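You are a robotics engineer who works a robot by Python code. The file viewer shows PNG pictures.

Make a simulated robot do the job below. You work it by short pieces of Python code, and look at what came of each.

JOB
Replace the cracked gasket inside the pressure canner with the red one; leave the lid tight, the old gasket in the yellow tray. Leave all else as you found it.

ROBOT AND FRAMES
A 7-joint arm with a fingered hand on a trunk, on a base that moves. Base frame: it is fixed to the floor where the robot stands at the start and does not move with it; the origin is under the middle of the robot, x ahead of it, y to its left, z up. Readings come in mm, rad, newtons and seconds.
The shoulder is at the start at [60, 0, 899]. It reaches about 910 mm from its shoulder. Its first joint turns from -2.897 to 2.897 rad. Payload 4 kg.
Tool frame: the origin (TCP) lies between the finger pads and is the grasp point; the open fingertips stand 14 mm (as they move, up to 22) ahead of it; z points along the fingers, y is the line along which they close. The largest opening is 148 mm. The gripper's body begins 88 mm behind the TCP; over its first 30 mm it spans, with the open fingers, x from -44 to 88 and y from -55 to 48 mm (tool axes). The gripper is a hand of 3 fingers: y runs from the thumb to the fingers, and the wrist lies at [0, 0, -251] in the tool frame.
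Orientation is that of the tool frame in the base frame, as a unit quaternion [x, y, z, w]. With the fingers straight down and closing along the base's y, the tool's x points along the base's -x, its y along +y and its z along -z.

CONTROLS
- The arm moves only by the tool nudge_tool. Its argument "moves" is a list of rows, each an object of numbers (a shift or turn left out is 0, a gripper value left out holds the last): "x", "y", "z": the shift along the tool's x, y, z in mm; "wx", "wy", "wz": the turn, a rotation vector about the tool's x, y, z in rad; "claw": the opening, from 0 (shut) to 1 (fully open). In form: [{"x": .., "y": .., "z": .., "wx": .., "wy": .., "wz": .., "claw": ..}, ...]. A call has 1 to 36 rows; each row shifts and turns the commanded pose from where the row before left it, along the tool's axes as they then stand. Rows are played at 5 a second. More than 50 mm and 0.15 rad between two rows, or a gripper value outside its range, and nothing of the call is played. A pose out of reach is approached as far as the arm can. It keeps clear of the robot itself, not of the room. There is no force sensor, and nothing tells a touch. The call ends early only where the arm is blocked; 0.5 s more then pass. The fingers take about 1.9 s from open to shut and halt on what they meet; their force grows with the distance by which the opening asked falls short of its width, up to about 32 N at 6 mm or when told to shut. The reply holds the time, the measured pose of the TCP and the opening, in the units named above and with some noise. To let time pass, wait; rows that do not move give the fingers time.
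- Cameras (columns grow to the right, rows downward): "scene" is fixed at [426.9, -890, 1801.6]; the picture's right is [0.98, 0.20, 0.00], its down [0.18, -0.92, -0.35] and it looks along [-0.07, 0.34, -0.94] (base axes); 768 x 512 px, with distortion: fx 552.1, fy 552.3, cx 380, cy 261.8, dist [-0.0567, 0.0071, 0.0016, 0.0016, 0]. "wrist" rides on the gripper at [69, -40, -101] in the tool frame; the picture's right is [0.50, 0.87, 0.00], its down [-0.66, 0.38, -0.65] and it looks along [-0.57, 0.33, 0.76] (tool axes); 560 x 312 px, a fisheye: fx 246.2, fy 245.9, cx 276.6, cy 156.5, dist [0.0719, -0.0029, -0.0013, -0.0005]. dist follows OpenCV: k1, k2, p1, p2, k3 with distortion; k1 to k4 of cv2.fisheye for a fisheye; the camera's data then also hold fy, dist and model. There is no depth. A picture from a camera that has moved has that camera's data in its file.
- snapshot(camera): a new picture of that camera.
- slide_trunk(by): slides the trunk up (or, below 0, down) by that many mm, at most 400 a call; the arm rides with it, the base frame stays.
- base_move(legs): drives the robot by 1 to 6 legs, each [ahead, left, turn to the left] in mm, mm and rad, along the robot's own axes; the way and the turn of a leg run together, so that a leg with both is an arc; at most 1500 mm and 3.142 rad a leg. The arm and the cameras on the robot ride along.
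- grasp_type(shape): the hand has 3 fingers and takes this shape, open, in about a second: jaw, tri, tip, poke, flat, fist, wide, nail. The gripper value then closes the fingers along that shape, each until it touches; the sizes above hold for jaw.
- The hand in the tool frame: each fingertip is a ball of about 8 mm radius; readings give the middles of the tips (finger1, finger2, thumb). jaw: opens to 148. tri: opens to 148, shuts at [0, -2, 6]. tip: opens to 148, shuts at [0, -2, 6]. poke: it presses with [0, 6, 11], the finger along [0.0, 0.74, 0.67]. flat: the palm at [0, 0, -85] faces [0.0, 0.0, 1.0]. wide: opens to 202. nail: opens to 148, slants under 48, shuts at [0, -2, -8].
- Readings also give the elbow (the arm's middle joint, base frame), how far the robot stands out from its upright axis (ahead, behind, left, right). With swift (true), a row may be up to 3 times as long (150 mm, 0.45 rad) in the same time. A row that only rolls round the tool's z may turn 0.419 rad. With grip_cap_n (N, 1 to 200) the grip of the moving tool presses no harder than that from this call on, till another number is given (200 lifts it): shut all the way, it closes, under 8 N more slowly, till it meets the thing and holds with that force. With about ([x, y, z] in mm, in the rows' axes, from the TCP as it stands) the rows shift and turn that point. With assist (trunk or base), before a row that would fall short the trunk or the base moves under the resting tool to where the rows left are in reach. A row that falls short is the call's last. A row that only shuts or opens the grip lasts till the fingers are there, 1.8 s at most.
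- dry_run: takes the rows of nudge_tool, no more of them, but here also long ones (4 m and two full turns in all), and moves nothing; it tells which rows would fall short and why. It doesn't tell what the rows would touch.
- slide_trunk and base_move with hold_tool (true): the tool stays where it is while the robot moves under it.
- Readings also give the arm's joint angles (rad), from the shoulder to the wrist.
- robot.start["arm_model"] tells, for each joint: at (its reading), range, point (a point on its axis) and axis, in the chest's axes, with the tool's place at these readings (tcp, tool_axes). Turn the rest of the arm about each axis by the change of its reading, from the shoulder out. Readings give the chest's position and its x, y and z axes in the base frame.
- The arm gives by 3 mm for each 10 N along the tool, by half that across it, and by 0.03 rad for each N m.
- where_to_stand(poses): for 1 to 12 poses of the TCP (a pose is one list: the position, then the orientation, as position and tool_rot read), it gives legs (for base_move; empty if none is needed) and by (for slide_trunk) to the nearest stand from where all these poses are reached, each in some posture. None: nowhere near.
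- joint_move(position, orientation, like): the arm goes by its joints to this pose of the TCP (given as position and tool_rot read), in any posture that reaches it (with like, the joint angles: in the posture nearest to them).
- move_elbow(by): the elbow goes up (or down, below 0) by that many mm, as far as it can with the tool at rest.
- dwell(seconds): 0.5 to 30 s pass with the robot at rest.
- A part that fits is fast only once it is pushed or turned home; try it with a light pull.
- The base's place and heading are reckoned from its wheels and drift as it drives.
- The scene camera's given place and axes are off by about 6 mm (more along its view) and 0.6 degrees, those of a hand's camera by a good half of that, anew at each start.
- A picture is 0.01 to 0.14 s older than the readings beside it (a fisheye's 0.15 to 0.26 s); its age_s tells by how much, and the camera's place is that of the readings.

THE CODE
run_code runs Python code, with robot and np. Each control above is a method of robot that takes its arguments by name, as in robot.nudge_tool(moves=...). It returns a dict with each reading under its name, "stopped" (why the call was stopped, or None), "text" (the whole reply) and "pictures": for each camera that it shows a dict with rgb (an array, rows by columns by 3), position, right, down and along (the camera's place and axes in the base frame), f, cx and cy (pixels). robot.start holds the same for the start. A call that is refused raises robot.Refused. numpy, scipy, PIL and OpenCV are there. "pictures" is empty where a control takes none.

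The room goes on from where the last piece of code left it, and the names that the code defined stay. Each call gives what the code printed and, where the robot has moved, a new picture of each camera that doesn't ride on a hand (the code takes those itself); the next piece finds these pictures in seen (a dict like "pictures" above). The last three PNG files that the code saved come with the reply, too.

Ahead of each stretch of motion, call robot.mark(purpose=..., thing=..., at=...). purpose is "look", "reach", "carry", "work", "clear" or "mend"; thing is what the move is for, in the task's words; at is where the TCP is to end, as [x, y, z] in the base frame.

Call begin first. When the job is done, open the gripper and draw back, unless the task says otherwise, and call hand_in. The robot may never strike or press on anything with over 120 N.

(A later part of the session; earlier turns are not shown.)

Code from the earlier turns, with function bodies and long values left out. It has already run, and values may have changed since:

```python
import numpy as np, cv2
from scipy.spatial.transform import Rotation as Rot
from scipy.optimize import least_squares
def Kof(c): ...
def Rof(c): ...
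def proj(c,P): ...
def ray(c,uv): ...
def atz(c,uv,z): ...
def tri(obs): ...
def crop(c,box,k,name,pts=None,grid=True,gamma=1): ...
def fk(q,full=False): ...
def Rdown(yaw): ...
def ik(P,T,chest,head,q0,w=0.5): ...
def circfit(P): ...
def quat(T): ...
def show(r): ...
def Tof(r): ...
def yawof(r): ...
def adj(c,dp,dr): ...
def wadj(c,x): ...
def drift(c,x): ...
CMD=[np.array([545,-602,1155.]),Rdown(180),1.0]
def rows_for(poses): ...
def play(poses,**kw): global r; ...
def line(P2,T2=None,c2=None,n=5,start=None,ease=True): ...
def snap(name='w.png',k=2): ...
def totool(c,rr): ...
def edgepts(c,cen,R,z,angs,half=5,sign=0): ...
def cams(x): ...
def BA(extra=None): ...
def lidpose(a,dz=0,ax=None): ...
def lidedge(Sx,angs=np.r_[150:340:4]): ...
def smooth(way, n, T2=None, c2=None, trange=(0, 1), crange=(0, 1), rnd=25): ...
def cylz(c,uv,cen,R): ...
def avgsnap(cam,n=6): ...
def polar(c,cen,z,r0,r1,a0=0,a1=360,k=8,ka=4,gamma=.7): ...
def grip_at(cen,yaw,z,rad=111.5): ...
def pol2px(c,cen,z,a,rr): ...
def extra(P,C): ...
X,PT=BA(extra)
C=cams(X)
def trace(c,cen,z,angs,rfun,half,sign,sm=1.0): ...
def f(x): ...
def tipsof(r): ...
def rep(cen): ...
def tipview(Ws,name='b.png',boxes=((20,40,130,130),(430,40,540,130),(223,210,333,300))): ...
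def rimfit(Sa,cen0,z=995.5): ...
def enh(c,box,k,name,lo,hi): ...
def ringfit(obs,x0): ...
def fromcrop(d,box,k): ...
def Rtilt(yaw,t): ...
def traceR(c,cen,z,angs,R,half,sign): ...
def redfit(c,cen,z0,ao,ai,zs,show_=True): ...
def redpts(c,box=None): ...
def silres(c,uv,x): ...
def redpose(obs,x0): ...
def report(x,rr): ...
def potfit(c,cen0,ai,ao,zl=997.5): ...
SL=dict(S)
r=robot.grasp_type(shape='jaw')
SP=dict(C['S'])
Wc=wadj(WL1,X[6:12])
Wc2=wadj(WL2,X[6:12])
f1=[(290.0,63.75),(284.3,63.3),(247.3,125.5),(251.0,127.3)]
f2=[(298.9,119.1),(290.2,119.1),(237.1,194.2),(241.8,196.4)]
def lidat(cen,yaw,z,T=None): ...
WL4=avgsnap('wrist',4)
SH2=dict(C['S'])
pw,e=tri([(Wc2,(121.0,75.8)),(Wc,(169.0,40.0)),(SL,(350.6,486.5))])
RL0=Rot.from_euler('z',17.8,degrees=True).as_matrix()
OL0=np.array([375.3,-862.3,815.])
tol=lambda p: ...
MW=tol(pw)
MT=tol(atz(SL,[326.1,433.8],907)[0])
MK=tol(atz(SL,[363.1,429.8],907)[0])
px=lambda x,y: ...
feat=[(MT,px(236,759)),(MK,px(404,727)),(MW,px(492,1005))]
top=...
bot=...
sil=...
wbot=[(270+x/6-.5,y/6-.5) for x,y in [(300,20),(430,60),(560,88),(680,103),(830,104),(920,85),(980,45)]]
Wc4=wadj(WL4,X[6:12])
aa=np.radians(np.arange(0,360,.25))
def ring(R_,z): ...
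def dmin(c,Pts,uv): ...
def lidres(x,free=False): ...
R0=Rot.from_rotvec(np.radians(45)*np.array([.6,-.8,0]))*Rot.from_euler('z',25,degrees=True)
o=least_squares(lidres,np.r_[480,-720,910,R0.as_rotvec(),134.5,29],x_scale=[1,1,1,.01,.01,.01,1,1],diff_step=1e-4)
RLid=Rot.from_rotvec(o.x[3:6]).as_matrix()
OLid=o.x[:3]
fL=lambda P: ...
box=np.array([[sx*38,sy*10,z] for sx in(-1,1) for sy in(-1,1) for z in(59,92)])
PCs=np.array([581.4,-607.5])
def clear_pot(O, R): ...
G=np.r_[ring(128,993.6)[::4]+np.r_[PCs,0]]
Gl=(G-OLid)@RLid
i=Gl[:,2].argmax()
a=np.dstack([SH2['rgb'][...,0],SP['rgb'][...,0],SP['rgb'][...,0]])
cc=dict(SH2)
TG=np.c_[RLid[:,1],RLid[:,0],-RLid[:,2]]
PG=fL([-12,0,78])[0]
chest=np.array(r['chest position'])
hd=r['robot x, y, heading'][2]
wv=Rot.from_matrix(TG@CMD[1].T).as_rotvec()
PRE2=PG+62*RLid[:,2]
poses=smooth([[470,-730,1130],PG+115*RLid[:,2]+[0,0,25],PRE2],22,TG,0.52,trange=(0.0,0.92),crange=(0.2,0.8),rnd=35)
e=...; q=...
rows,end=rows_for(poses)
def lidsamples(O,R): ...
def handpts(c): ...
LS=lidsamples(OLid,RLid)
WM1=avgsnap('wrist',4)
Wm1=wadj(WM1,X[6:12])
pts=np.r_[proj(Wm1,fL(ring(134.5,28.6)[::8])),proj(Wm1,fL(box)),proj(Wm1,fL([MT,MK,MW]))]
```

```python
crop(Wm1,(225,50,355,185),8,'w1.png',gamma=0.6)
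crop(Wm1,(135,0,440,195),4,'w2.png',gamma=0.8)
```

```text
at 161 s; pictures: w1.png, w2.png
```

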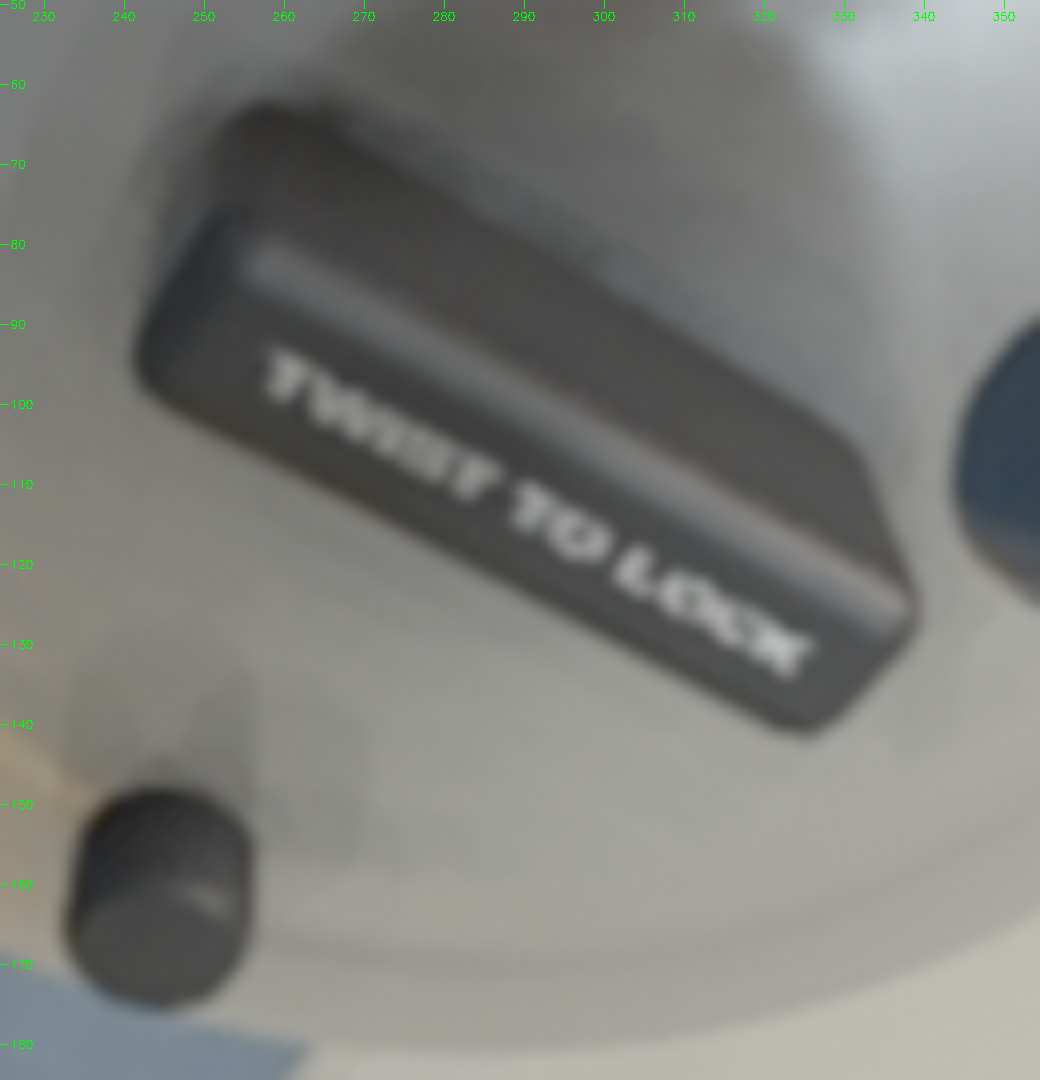

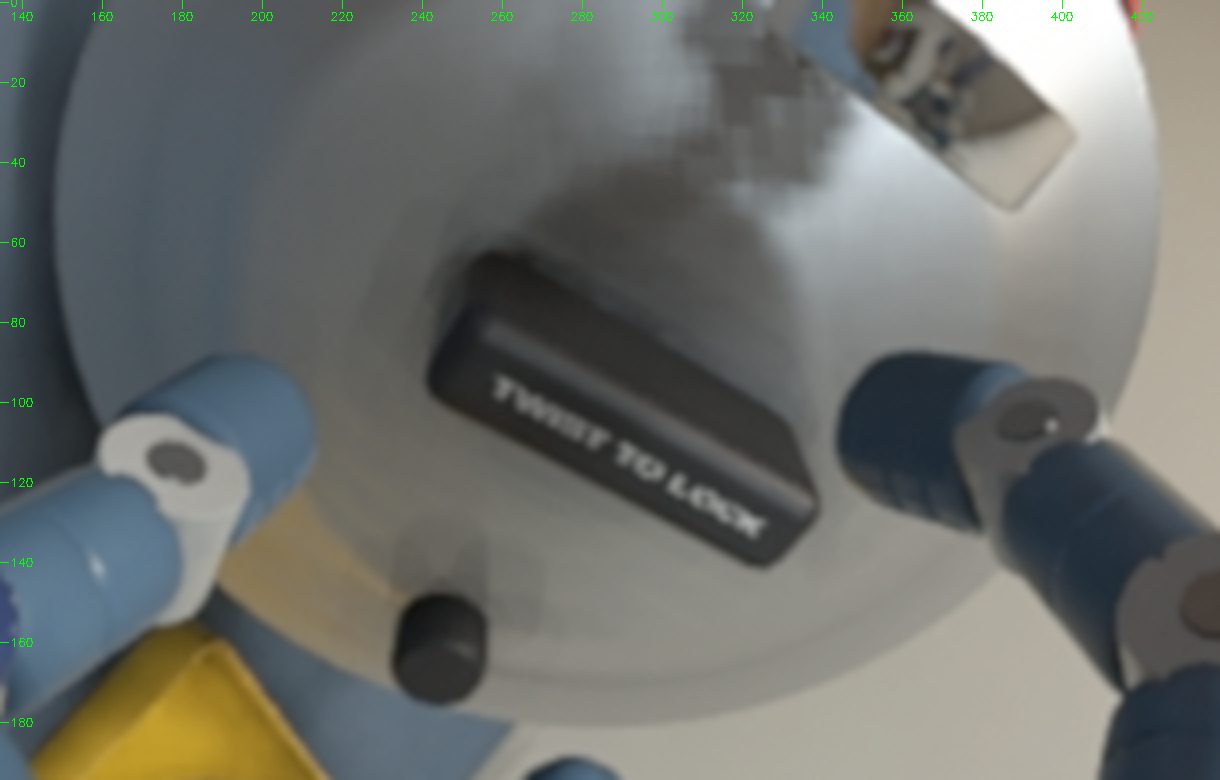

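```python
def autosil(c,O,R,R_=134.5,z=28,half=6,step=4,thr=2.0):
    from scipy.ndimage import map_coordinates,gaussian_filter1d
    g=c['rgb'].astype(np.float32);out=[]
    for a in np.radians(np.arange(0,360,step)):
        rr=np.linspace(R_-half,R_+half,61);P=np.c_[rr*np.cos(a),rr*np.sin(a),np.full(61,z)]@R.T+O;uv=proj(c,P)
        if uv.min()<2 or uv[:,0].max()>g.shape[1]-3 or uv[:,1].max()>g.shape[0]-3: continue
        I=np.array([map_coordinates(g[...,k],[uv[:,1],uv[:,0]],order=1) for k in range(3)]).T
        gr=np.linalg.norm(gaussian_filter1d(I,3,axis=0,order=1,mode='nearest'),axis=1);i=gr.argmax()
        if 4<i<56 and gr[i]*5>thr: out.append(uv[i])
    return np.array(out)
e1=autosil(Wc,OL0,RL0);e2=autosil(Wc2,OL0,RL0)
fw1=f1+[(169.0,40.0)];fw2=f2+[(121.0,75.8)]
def mres(x):
    O=np.r_[x[:2],815];R=Rot.from_euler('z',x[2]).as_matrix();M=x[5:].reshape(5,3);f=lambda P:P@R.T+O
    return np.concatenate([(proj(Wc,f(M))-fw1).ravel()*2,(proj(Wc2,f(M))-fw2).ravel()*2,dmin(Wc,f(ring(x[3],x[4])),e1),dmin(Wc2,f(ring(x[3],x[4])),e2),[(M[0,1]+M[1,1]-M[2,1]-M[3,1])*3],(M[:4,2]-M[:4,2].mean())*3,[(x[3]-134.5)*1]])
M0=np.array([[-29,1.6,92],[-28,-1.6,92],[29,-1.5,92],[29,1.5,92],MW])
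o=least_squares(mres,np.r_[376,-862.5,np.radians(17.8),134.5,28,M0.ravel()],loss='cauchy',f_scale=.7,diff_step=1e-5,x_scale=[1,1,.01]+[1]*17)
print(o.x[:5],np.degrees(o.x[2]),np.median(np.abs(o.fun)));ML=o.x[5:].reshape(5,3);RLr,ZLe=o.x[3],o.x[4];print(ML)
fm=[(258.0,93.0),(258.3,99.3),(323.5,133.8),(326.4,129.8),(243.9,168.0)]
sm=[(135+x/4-.5,y/4-.5) for x,y in [(85,50),(62,130),(54,220),(64,320),(88,400),(330,675),(530,722),(620,726),(720,716),(830,686),(940,632),(1010,585),(1130,355),(1155,270),(1160,180),(1148,90),(1128,25)]]
def wres(x,c,fp,sp):
    R=Rot.from_rotvec(x[3:6]).as_matrix();f=lambda P:P@R.T+x[:3]
    return np.r_[(proj(c,f(ML))-fp).ravel()*2,dmin(c,f(ring(RLr,ZLe)),sp)]
x0=np.r_[OLid,Rot.from_matrix(RLid).as_rotvec()]
ow=least_squares(wres,x0,args=(Wm1,fm,sm),loss='cauchy',f_scale=1.5,x_scale=[1,1,1,.01,.01,.01],diff_step=1e-5);print(ow.x,np.round(ow.fun,1))
oj=least_squares(lambda x:np.r_[wres(x,Wm1,fm,sm),lidres(np.r_[x[:6]+np.r_[x[6:9],0,0,0],134.75,28.6]),x[6:9]*.7],np.r_[ow.x,0,0,0],loss='cauchy',f_scale=1.5,x_scale=[1,1,1,.01,.01,.01,1,1,1],diff_step=1e-5);print(oj.x,np.round(oj.fun,1))
def intool(x,rr):
    R=Rot.from_rotvec(x[3:6]).as_matrix();T=Tof(rr);top_=x[:3]+R@[0,0,ML[0,2]]
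    print('bar top centre in tool',T.T@(top_-rr['position']),'bar dir',T.T@R[:,0],'normal',T.T@R[:,2],'world top',top_,'tilt',np.degrees(np.arccos(R[2,2])))
for x in (x0,ow.x,oj.x): intool(x,r)
```

```text
[ 376.95 -863.21    0.31  134.33   29.26] 17.991696278270933 0.27224936840216707
[[-28.74   1.69  92.04]
 [-26.97  -1.53  92.06]
 [ 29.2   -1.44  92.02]
 [ 29.5    1.61  92.03]
 [ -0.95 -81.38  75.18]]
[ 484.85 -711.24  919.53    0.55   -0.78    0.44] [ 0.4  1.3 -0.2 -1.6  0.1 -2.3 -0.3  0.4 -0.3  2.1  0.5  0.  -0.1 -0.4 -0.5 -2.8  0.6  0.6  0.2 -0.7 -2.1 -4.   1.8  0.4  0.1 -0.1 -0.2]
[ 484.63 -711.3   919.62    0.55   -0.77    0.44   -3.72   -1.76    2.98] [ 0.3  2.1 -0.2 -0.8  0.1 -1.8 -0.2  0.9 -0.1  2.3  0.7  0.2  0.1 -0.2 -0.4 -2.9  0.5  0.5  0.  -0.9 -2.2 -4.1  1.9  0.5  0.3  0.  -0.   1.   1.2 -1.1  0.7
 -1.5  3.5 -0.9 -0.   0.3 -0.1 -0.3 -0.2 -0.1 -0.3 -0.1 -0.2  0.1 -0.3 -0.4 -0.1  0.4  0.3  0.3 -0.  -0.2 -0.3  0.   0.4  0.4 -0.2 -1.6 -0.6  0.2  0.1 -0.3
 -0.7 -0.4 -1.1 -0.6  0.5 -2.   1.3  1.   1.1  1.3  1.   0.4 -0.2 -0.4  0.2 -0.1 -2.6 -1.2  2.1]
bar top centre in tool [-0.03 13.61 47.63] bar dir [-0.  1. -0.] normal [ 0. -0. -1.] world top [ 432.03 -769.52  978.51] tilt 54.10285623612696
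bar top centre in tool [-1.85 12.92 53.86] bar dir [-0.02  1.   -0.  ] normal [ 0.01 -0.   -1.  ] world top [ 435.91 -767.2   973.79] tilt 53.87287514224723
bar top centre in tool [-1.99 12.99 53.66] bar dir [-0.02  1.    0.  ] normal [ 0.01  0.   -1.  ] world top [ 435.92 -767.41  973.93] tilt 53.83838601838185
at 161 s; pictures: none, as the robot has not moved
```

```python
T0=CMD[1];PG2=CMD[0]+T0@np.array([-1.5,1.0,63.0]);TG2=T0@Rot.from_euler('z',0.9,degrees=True).as_matrix()
robot.mark(purpose='mend',thing='canner lid handle',at=[float(v) for v in PG2])
poses=smooth([PG2],7,TG2,0.45,crange=(0.3,1))
poses+= [(PG2,TG2,None)]*2
play(poses)
print(r['fingertips'])
WM2=avgsnap('wrist',4);rM2=dict(r);Wm2=wadj(WM2,X[6:12])
def drawlid(c,x,name,box_=(0,0,560,312),k=2,g=.8):
    R=Rot.from_rotvec(x[3:6]).as_matrix();f=lambda P:P@R.T+x[:3]
    crop(c,box_,k,name,pts=np.r_[proj(c,f(ring(RLr,ZLe)[::8])),proj(c,f(ML))],gamma=g)
drawlid(Wm2,oj.x,'w.png');drawlid(Wm2,oj.x,'w1.png',(205,70,385,250),6,.6)
```

```text
{'time_s': 162.5, 'position': [434.0, -762.5, 959.4], 'width': 65.7, 'joint angles': [0.604, 0.607, 0.003, 1.937, 1.068, 1.147, -2.105], 'stopped': None} yaw 14.87 tilt [30.23 35.15]
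  err [ 0.07  0.94 -1.54] rot err deg [-0.01  0.12 -0.05]
[[36.2, 20.8, 5.8], [-35.8, 19.8, 6.0], [0.1, -41.2, 5.7]]
at 163 s; pictures: scene, w.png, w1.png
```

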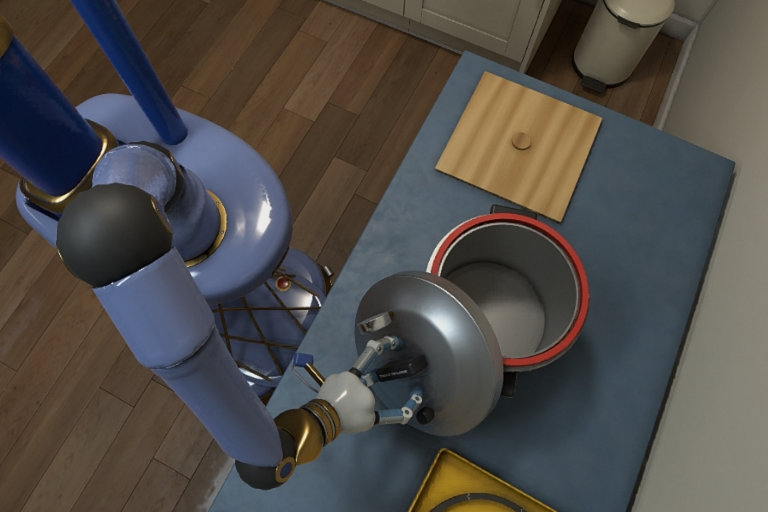

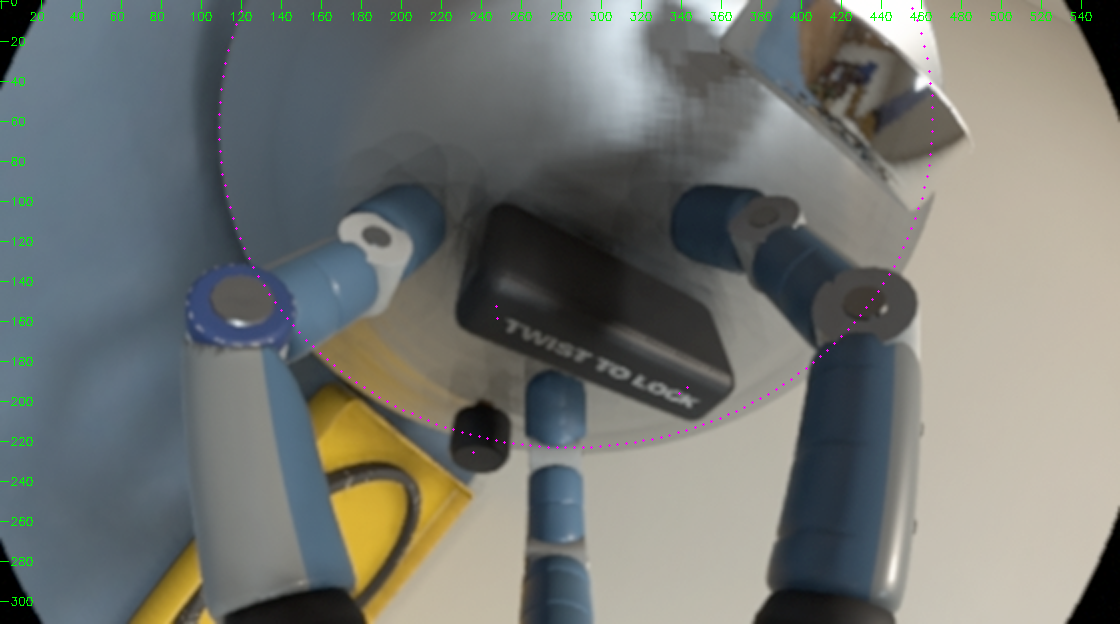

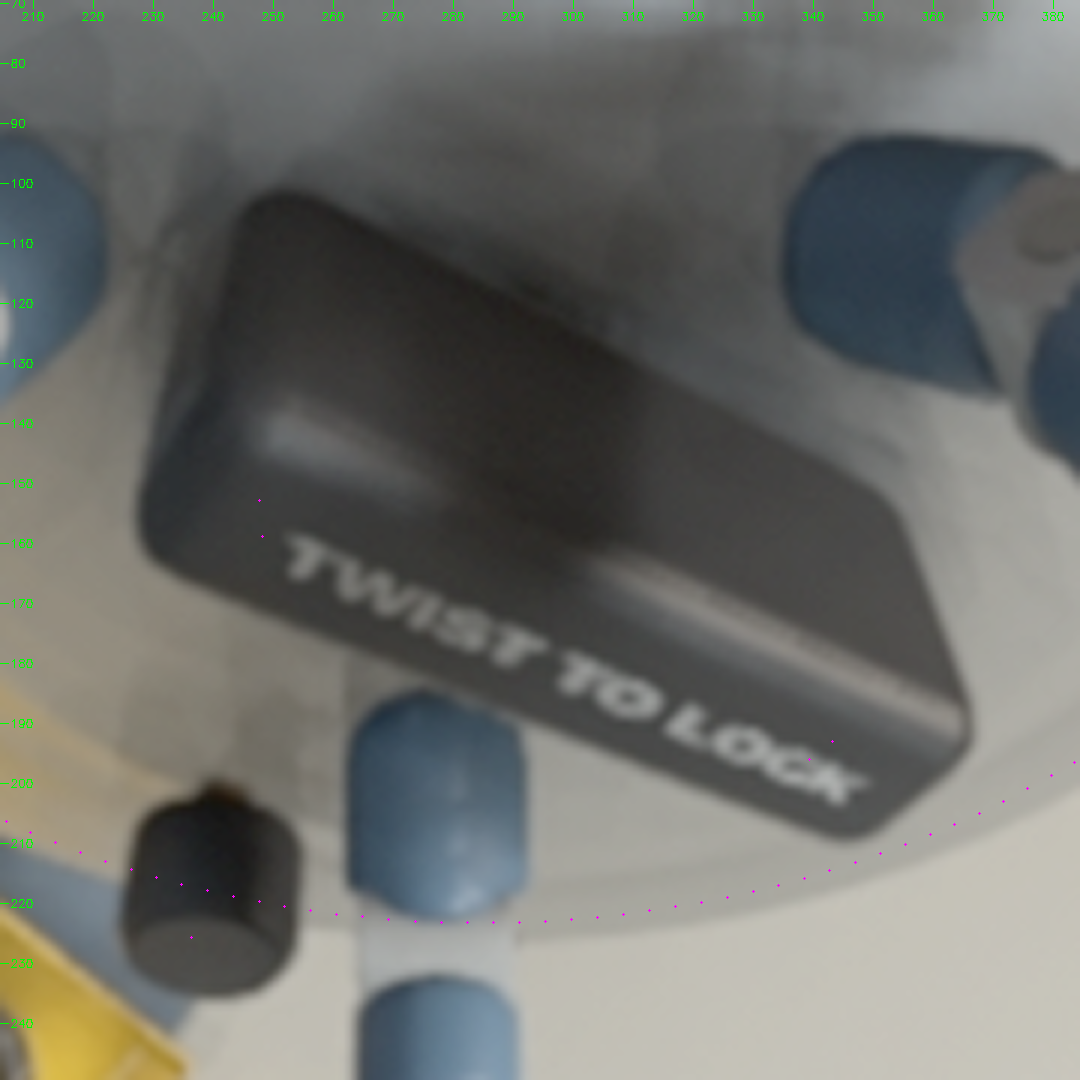

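```python
q6=lambda x,y:(205+x/6-.5,70+y/6-.5)
fm2=[q6(286,537),q6(291,577),q6(849,803),q6(870,785),q6(209,956)]
e=autosil(Wm2,oj.x[:3]+4*RLid[:,2],Rot.from_rotvec(oj.x[3:6]).as_matrix(),half=5,step=3)
ow2=least_squares(wres,oj.x[:6],args=(Wm2,fm2,e),loss='cauchy',f_scale=1,x_scale=[1,1,1,.01,.01,.01],diff_step=1e-5);print(ow2.x,np.round(ow2.fun,1));intool(ow2.x,r)
drawlid(Wm2,ow2.x,'w.png')
```

```text
[ 483.44 -712.62  924.02    0.55   -0.77    0.44] [ 1.2  0.9  0.3 -0.5 -1.6 -2.9 -0.6 -2.8  0.2  3.3  5.1  1.5  0.4  1.3  0.2 -0.1 -0.  -0.1 -0.1 -0.4  2.7  4.8  3.8  7.  -0.4 -0.5 -0.5  0.2 -0.1  0.1  0.1
  0.3  0.3  0.5  0.2  0.4  0.   0.1  0.1  0.2 -0.1  1.7  2.3 -1.9  0.1 -1.5 -0.3  0.  -0.3 -0.4 -0.4 -0.3 -0.2 -0.1 -0.5 -0.3 -0.3  0.1 -1.9 -1.4  1.9  0.3
  2.9  2.7  2.9  3.  -0.1  0.4 -0.   0.2  0.1  0.1 -0.2 -0.   0.  -0.   0.  -0.   0.1 -0.   0.1 -0.2  0.2  3.5]
bar top centre in tool [  0.51  13.79 -14.56] bar dir [0. 1. 0.] normal [ 0.  0. -1.] world top [ 434.84 -768.7   978.46] tilt 53.73641580764256
at 163 s; pictures: w.png
```

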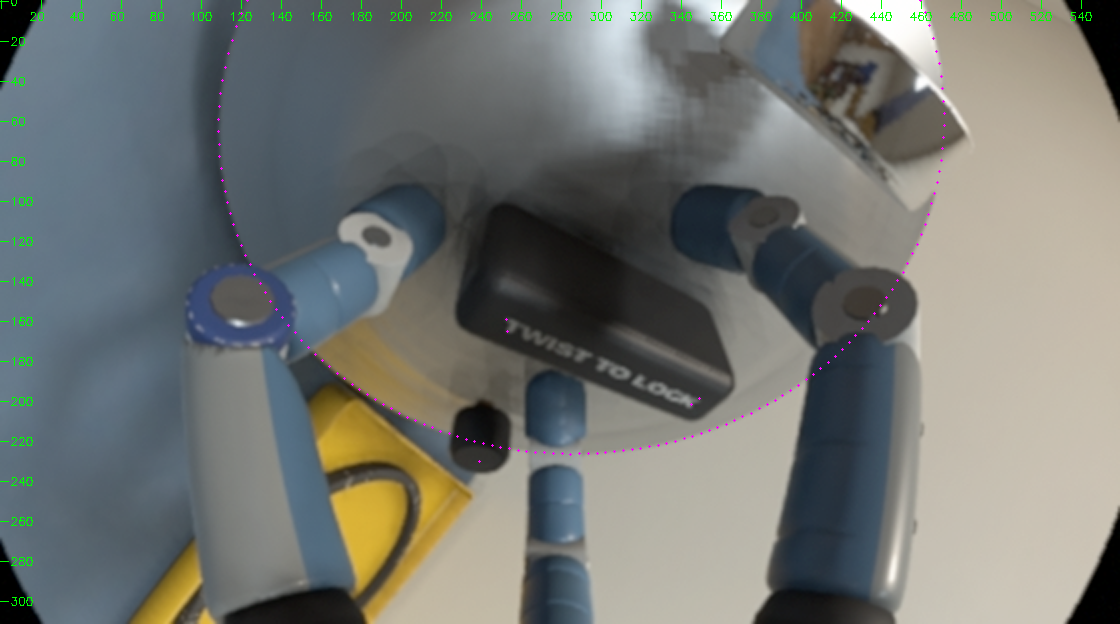

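```python
robot.mark(purpose='mend',thing='canner lid handle',at=[float(v) for v in PG2])
play([(CMD[0],CMD[1],0.0),(CMD[0],CMD[1],None),(CMD[0],CMD[1],None)],grip_cap_n=12)
print(r['fingertips'])
WM3=avgsnap('wrist',4);rM3=dict(r);Wm3=wadj(WM3,X[6:12])
drawlid(Wm3,ow2.x,'w.png');drawlid(Wm3,ow2.x,'w1.png',(205,70,385,250),6,.6)
```

```text
{'time_s': 164.8, 'position': [434.2, -762.1, 959.1], 'width': 34.9, 'joint angles': [0.604, 0.607, 0.003, 1.939, 1.068, 1.145, -2.105], 'stopped': None} yaw 14.87 tilt [30.23 35.15]
  err [ 0.27  1.34 -1.84] rot err deg [-0.01  0.12 -0.05]
[[18.2, 10.2, 5.8], [-15.0, 7.7, 5.8], [0.2, -31.2, 6.6]]
at 165 s; pictures: scene, w.png, w1.png
```

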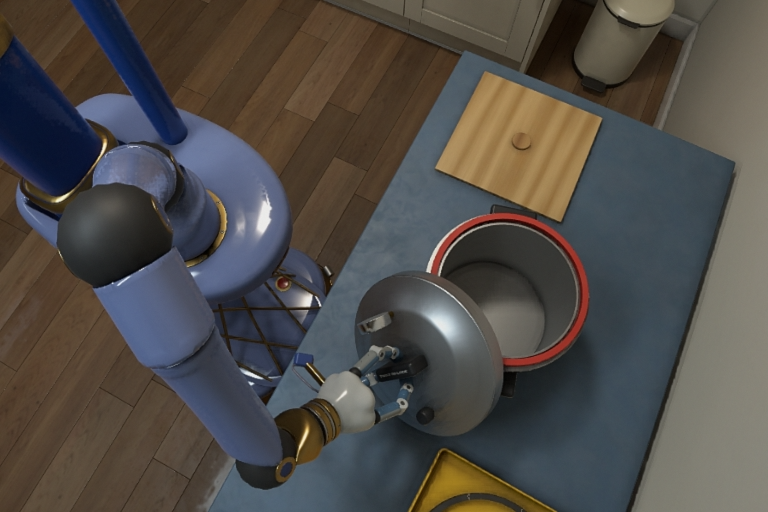

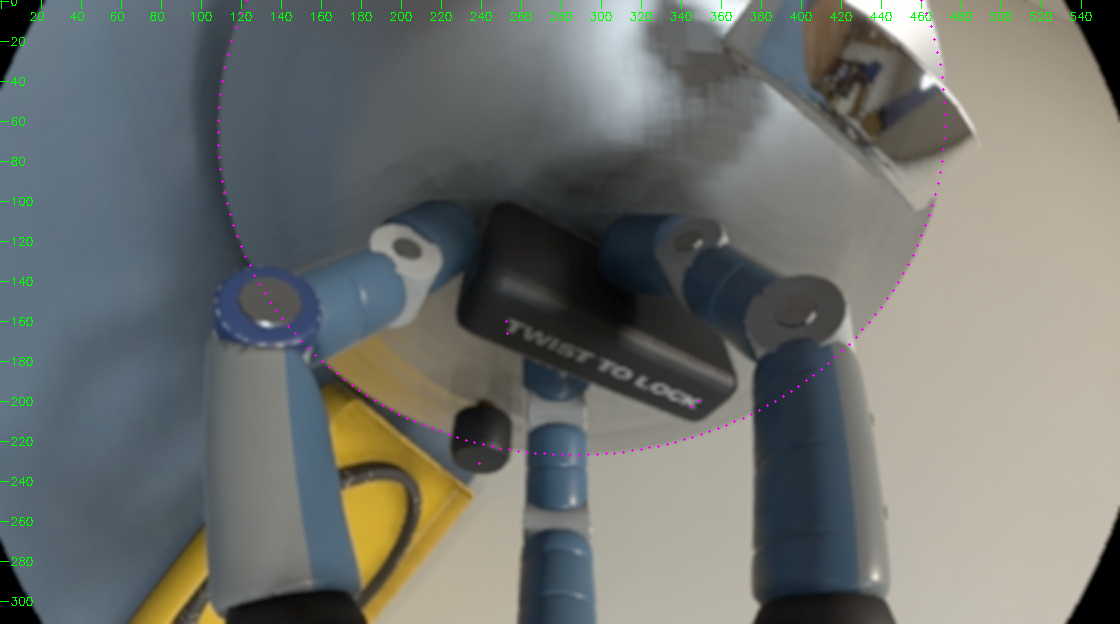

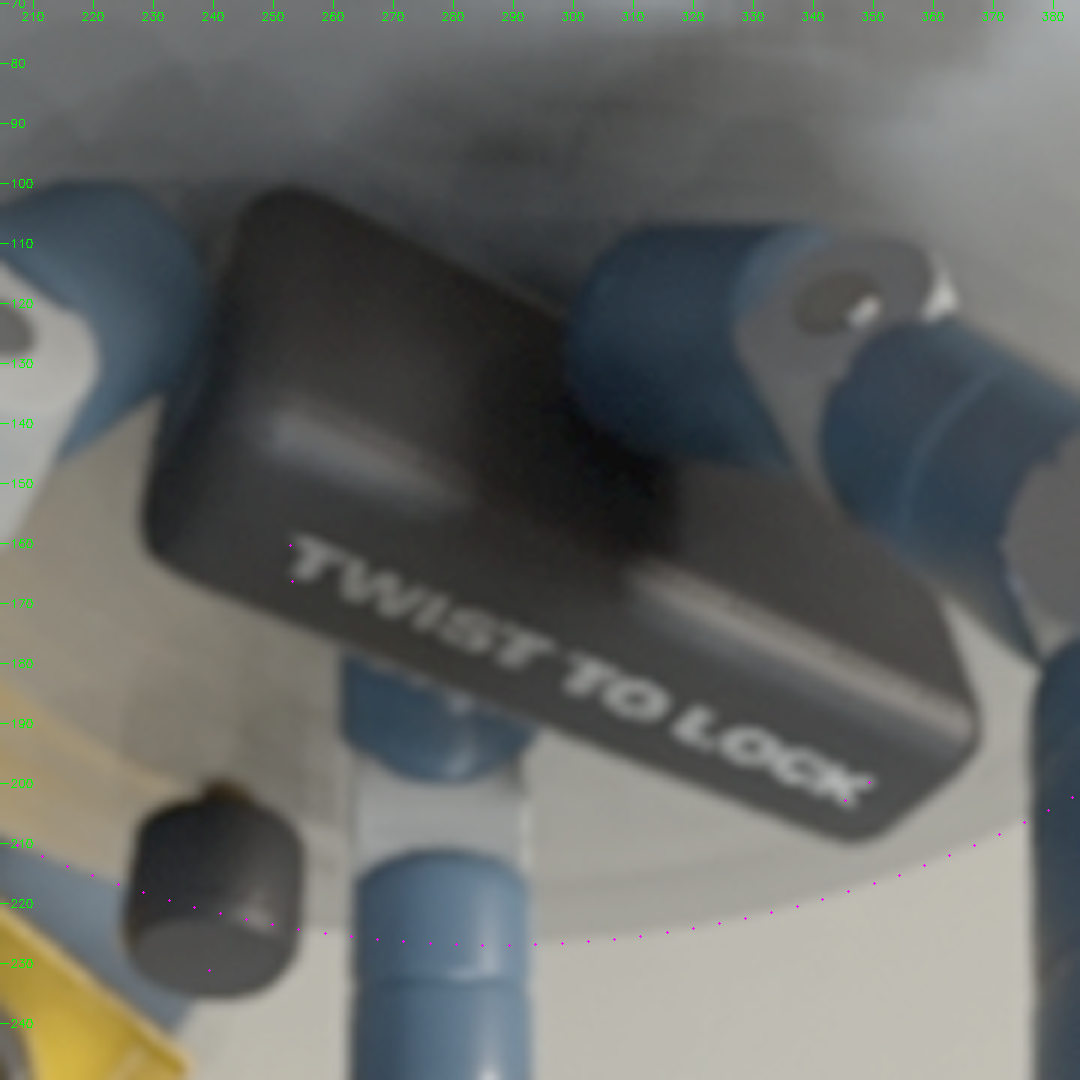

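```python
play([(CMD[0],CMD[1],0.0),(CMD[0],CMD[1],None)],grip_cap_n=25)
print(r['fingertips'])
WM4=avgsnap('wrist',4);rM4=dict(r);Wm4=wadj(WM4,X[6:12])
drawlid(Wm4,ow2.x,'w.png')
```

```text
{'time_s': 166.5, 'position': [434.4, -762.8, 958.9], 'width': 35.1, 'joint angles': [0.602, 0.606, 0.002, 1.937, 1.066, 1.145, -2.103], 'stopped': None} yaw 15.27 tilt [30.11 35.13]
  err [ 0.47  0.64 -2.04] rot err deg [-0.21  0.14  0.13]
[[16.7, 8.7, 5.3], [-13.8, 6.9, 5.0], [-0.1, -30.9, 4.7]]
at 166 s; pictures: scene, w.png
```

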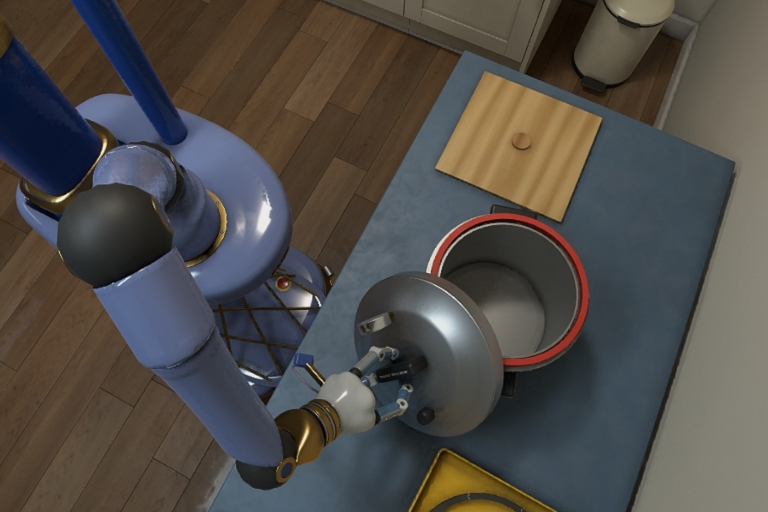

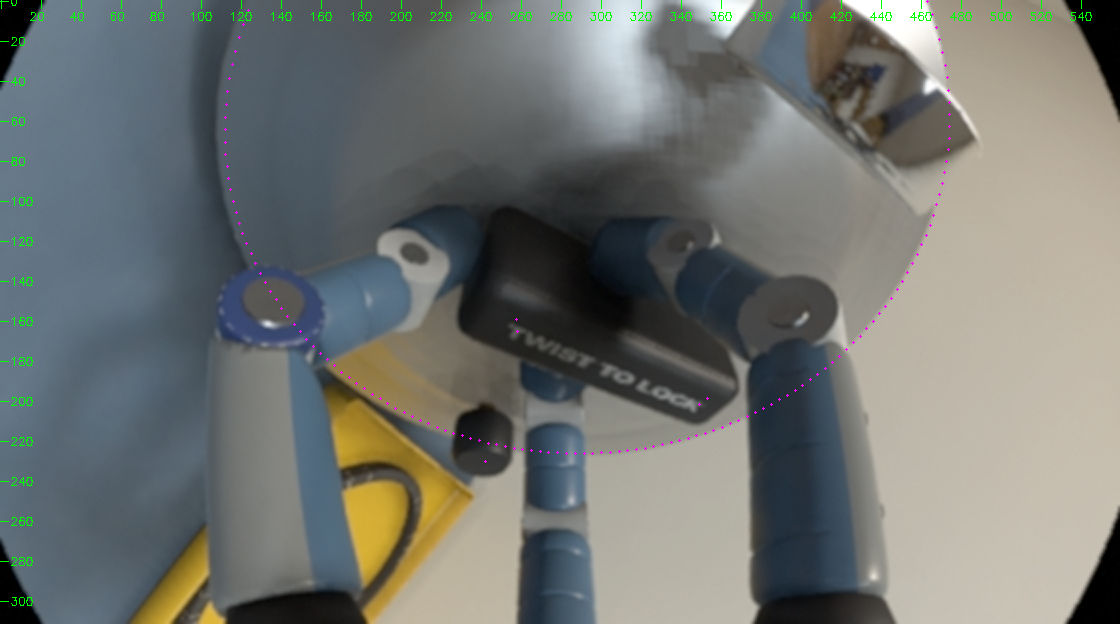

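```python
nL=RLid[:,2];dv=30*nL+[0,0,6]
for s_ in (0,.15,.3,.5,.75,1): print(s_,clear_pot(OLid+s_*dv,RLid))
P1=CMD[0]+dv
robot.mark(purpose='mend',thing='canner lid',at=[float(v) for v in P1])
poses=smooth([P1],6);poses+=[(P1,CMD[1],None)]*2
play(poses)
print(r['fingertips'])
WM5=avgsnap('wrist',4);rM5=dict(r);Wm5=wadj(WM5,X[6:12])
a=np.dstack([WM5['rgb'][...,1],WM4['rgb'][...,1],WM4['rgb'][...,1]]);cc=dict(WM5);cc['rgb']=a
crop(WM5,(0,0,560,312),2,'w.png',gamma=.8);crop(cc,(0,0,560,312),2,'w1.png',gamma=.7)
```

```text
0 (np.float64(0.6), np.float64(3.5), np.float64(0.0), np.float64(2.2))
0.15 (np.float64(5.0), np.float64(7.9), np.float64(0.7), np.float64(5.7))
0.3 (np.float64(9.5), np.float64(12.3), np.float64(4.0), np.float64(9.3))
0.5 (np.float64(15.5), np.float64(18.3), np.float64(9.6), np.float64(14.0))
0.75 (np.float64(23.0), np.float64(25.8), np.float64(16.9), np.float64(19.9))
1 (np.float64(30.7), np.float64(33.4), np.float64(24.1), np.float64(25.8))
{'time_s': 169.2, 'position': [417.7, -780.8, 983.2], 'width': 35.2, 'joint angles': [0.641, 0.559, -0.021, 1.922, 1.016, 1.215, -2.07], 'stopped': None} yaw 15.09 tilt [30.17 35.19]
  err [-0.38  1.07 -1.33] rot err deg [-0.07  0.08  0.09]
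[[16.5, 7.4, 5.2], [-15.5, 8.1, 5.6], [0.6, -28.5, 3.9]]
at 169 s; pictures: scene, w.png, w1.png
```

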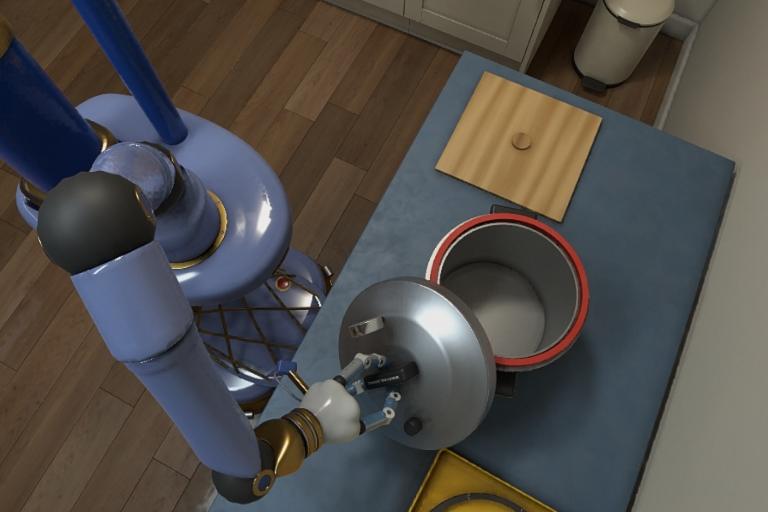

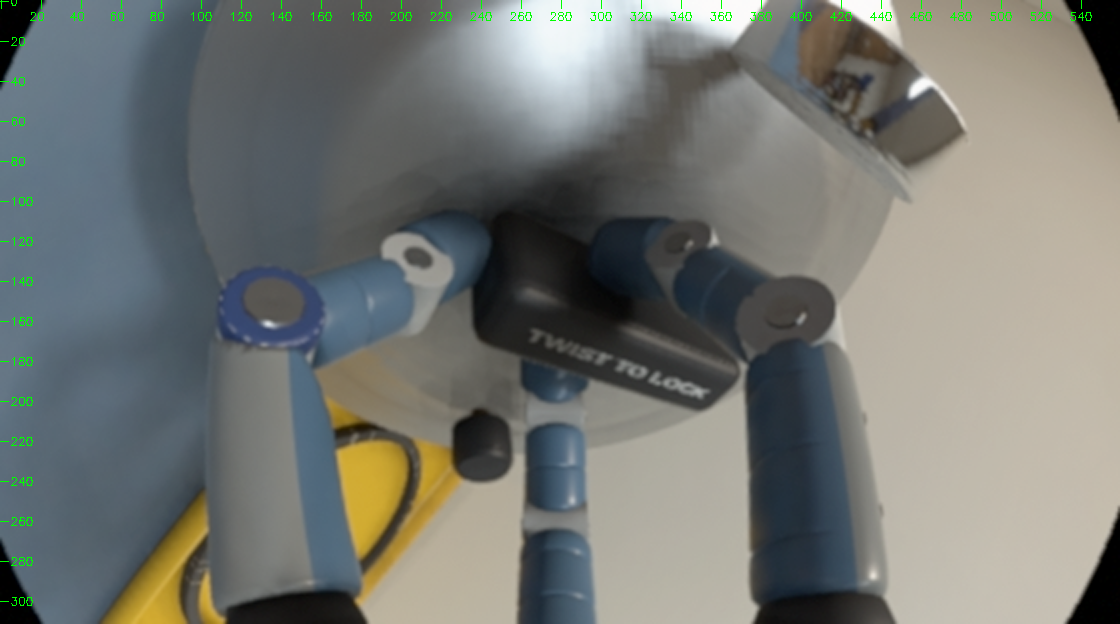

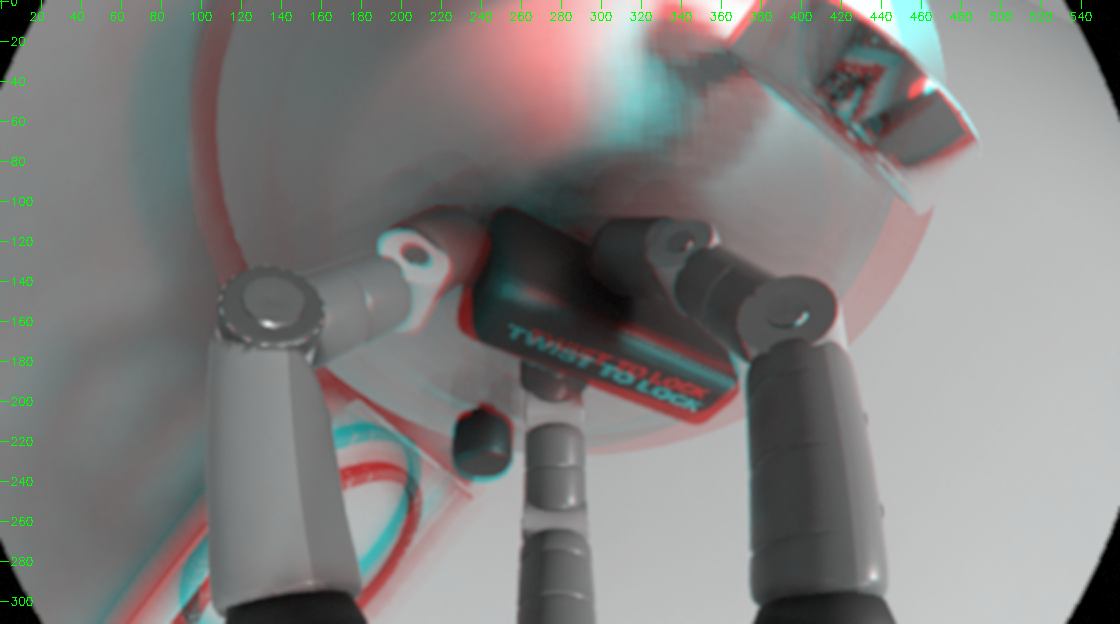

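```python
crop(Wm5,(205,70,385,250),6,'w1.png',gamma=.6)
Sx=avgsnap('scene',6);SM5=dict(C['S']);SM5['rgb']=Sx['rgb']
crop(SM5,(330,255,520,455),6,'s1.png',gamma=0.7)
```

```text
at 169 s; pictures: w1.png, s1.png
```

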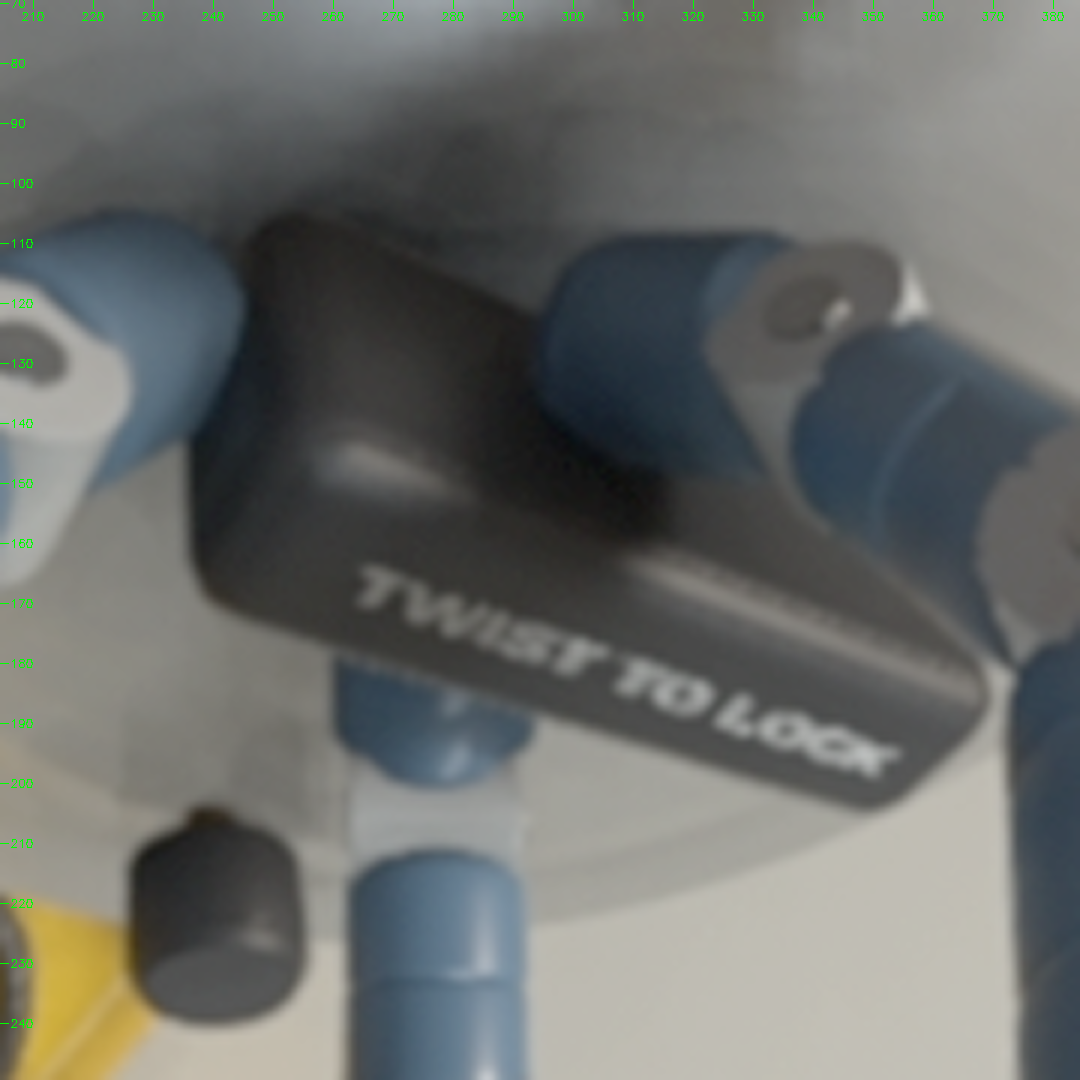

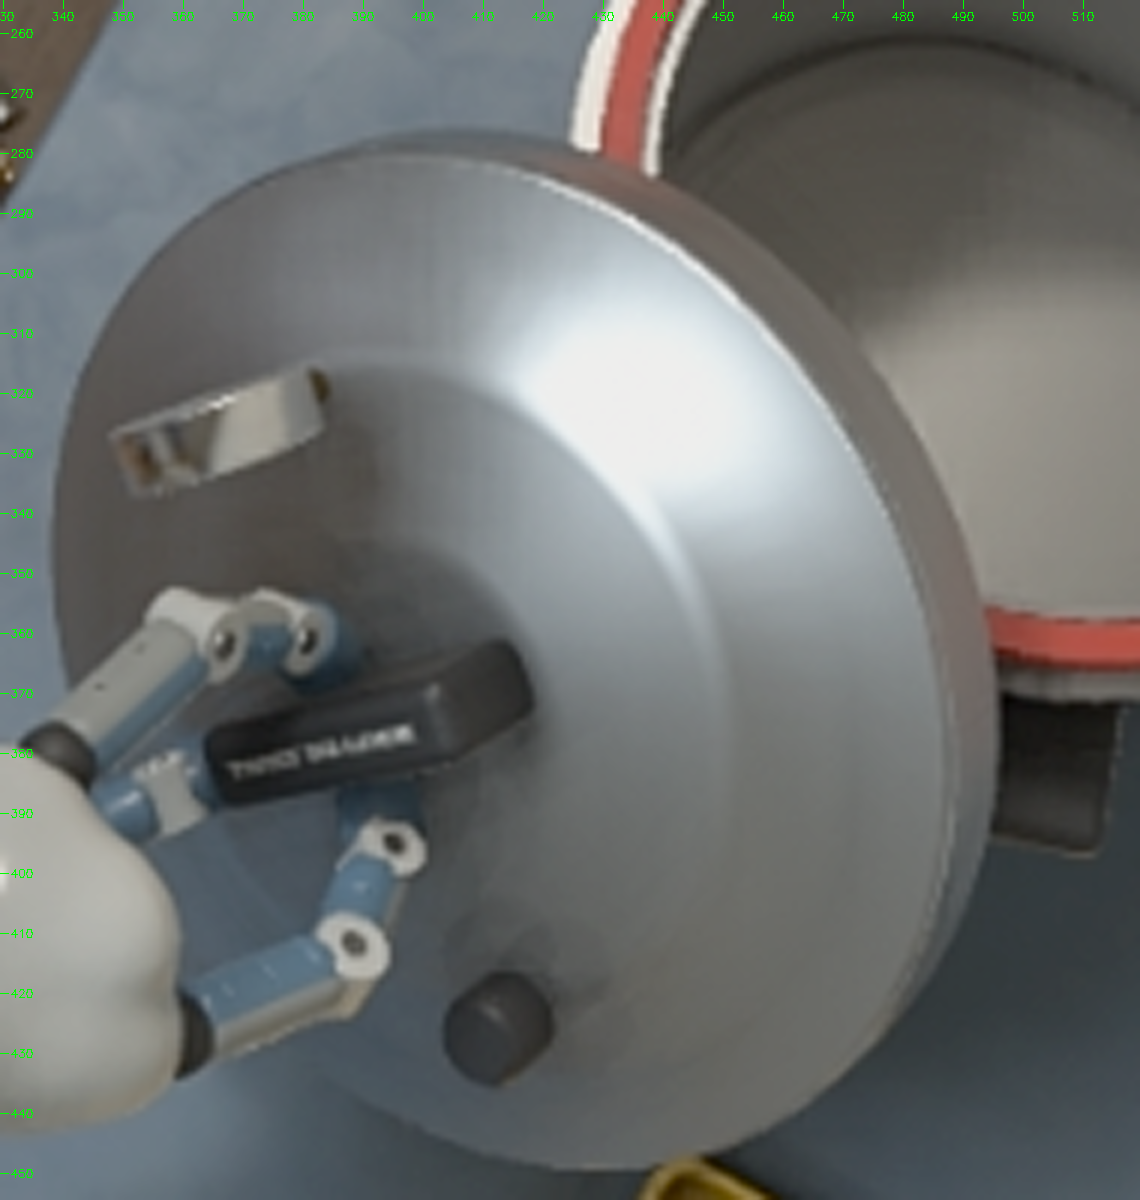

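```python
def fitlid(c,fp,x0,name=None,rr=None):
    x=least_squares(lambda x:wres(x,c,fp,np.zeros((0,2))),x0,x_scale=[1,1,1,.01,.01,.01],diff_step=1e-5).x if False else np.array(x0,float)
    for half in (14,7,4):
        e=autosil(c,x[:3],Rot.from_rotvec(x[3:6]).as_matrix(),R_=RLr,z=ZLe,half=half,step=3)
        o=least_squares(wres,x,args=(c,fp,e),loss='cauchy',f_scale=half/5,x_scale=[1,1,1,.01,.01,.01],diff_step=1e-5);x=o.x
    print('fit',x,'feat res',np.round(o.fun[:10]/2,1),'med',np.median(np.abs(o.fun[10:])).round(2),len(e))
    if rr is not None: intool(x,rr)
    if name: drawlid(c,x,name)
    return x
def carry(x,ra,rb):
    D=Tof(rb)@Tof(ra).T
    return np.r_[D@(x[:3]-ra['position'])+rb['position'],Rot.from_matrix(D@Rot.from_rotvec(x[3:6]).as_matrix()).as_rotvec()]
fm5=[q6(364,568),q6(362,606),q6(881,777),q6(902,751),q6(212,984)]
x0=carry(ow2.x,rM2,rM5)
s5=[(95,60),(94.5,80),(97,100),(104,122),(446,95),(436,118),(424,140),(300,222),(330,216),(444,10)]
x0=least_squares(wres,x0,args=(Wm5,fm5,s5),x_scale=[1,1,1,.01,.01,.01],diff_step=1e-5).x
x5=fitlid(Wm5,fm5,x0,'w.png',rM5)
R5=Rot.from_rotvec(x5[3:6]).as_matrix();print(clear_pot(x5[:3],R5))
G=ring(122,1002)[::4]+np.r_[PCs,0];Gl=(G-x5[:3])@R5;i=Gl[:,2].argmax();print('gasket deepest in lid',Gl[i],np.hypot(*Gl[i,:2]))
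n_=Tof(r).T@R5[:,2];print('in-hand pitch',np.degrees(np.arctan2(n_[1],-n_[2])),'roll',np.degrees(np.arctan2(n_[0],-n_[2])))
drawlid(SM5,x5,'s1.png',(330,255,520,455),6,.7)
```

```text
fit [ 466.56 -735.14  940.67    0.47   -0.66    0.42] feat res [-0.   0.   0.1 -0.4 -1.8 -0.8 -1.4  0.4  0.2  1.3] med 0.4 67
bar top centre in tool [  0.72  18.62 -12.35] bar dir [-0.03  0.99  0.12] normal [ 0.06  0.13 -0.99] world top [ 422.66 -784.63 1004.66] tilt 45.952108082636066
(np.float64(14.8), np.float64(18.8), np.float64(18.8), np.float64(30.4))
gasket deepest in lid [72.57 30.29  6.92] 78.63406450856111
in-hand pitch 7.225134381972088 roll 3.6654860097554094
at 169 s; pictures: w.png, s1.png
```

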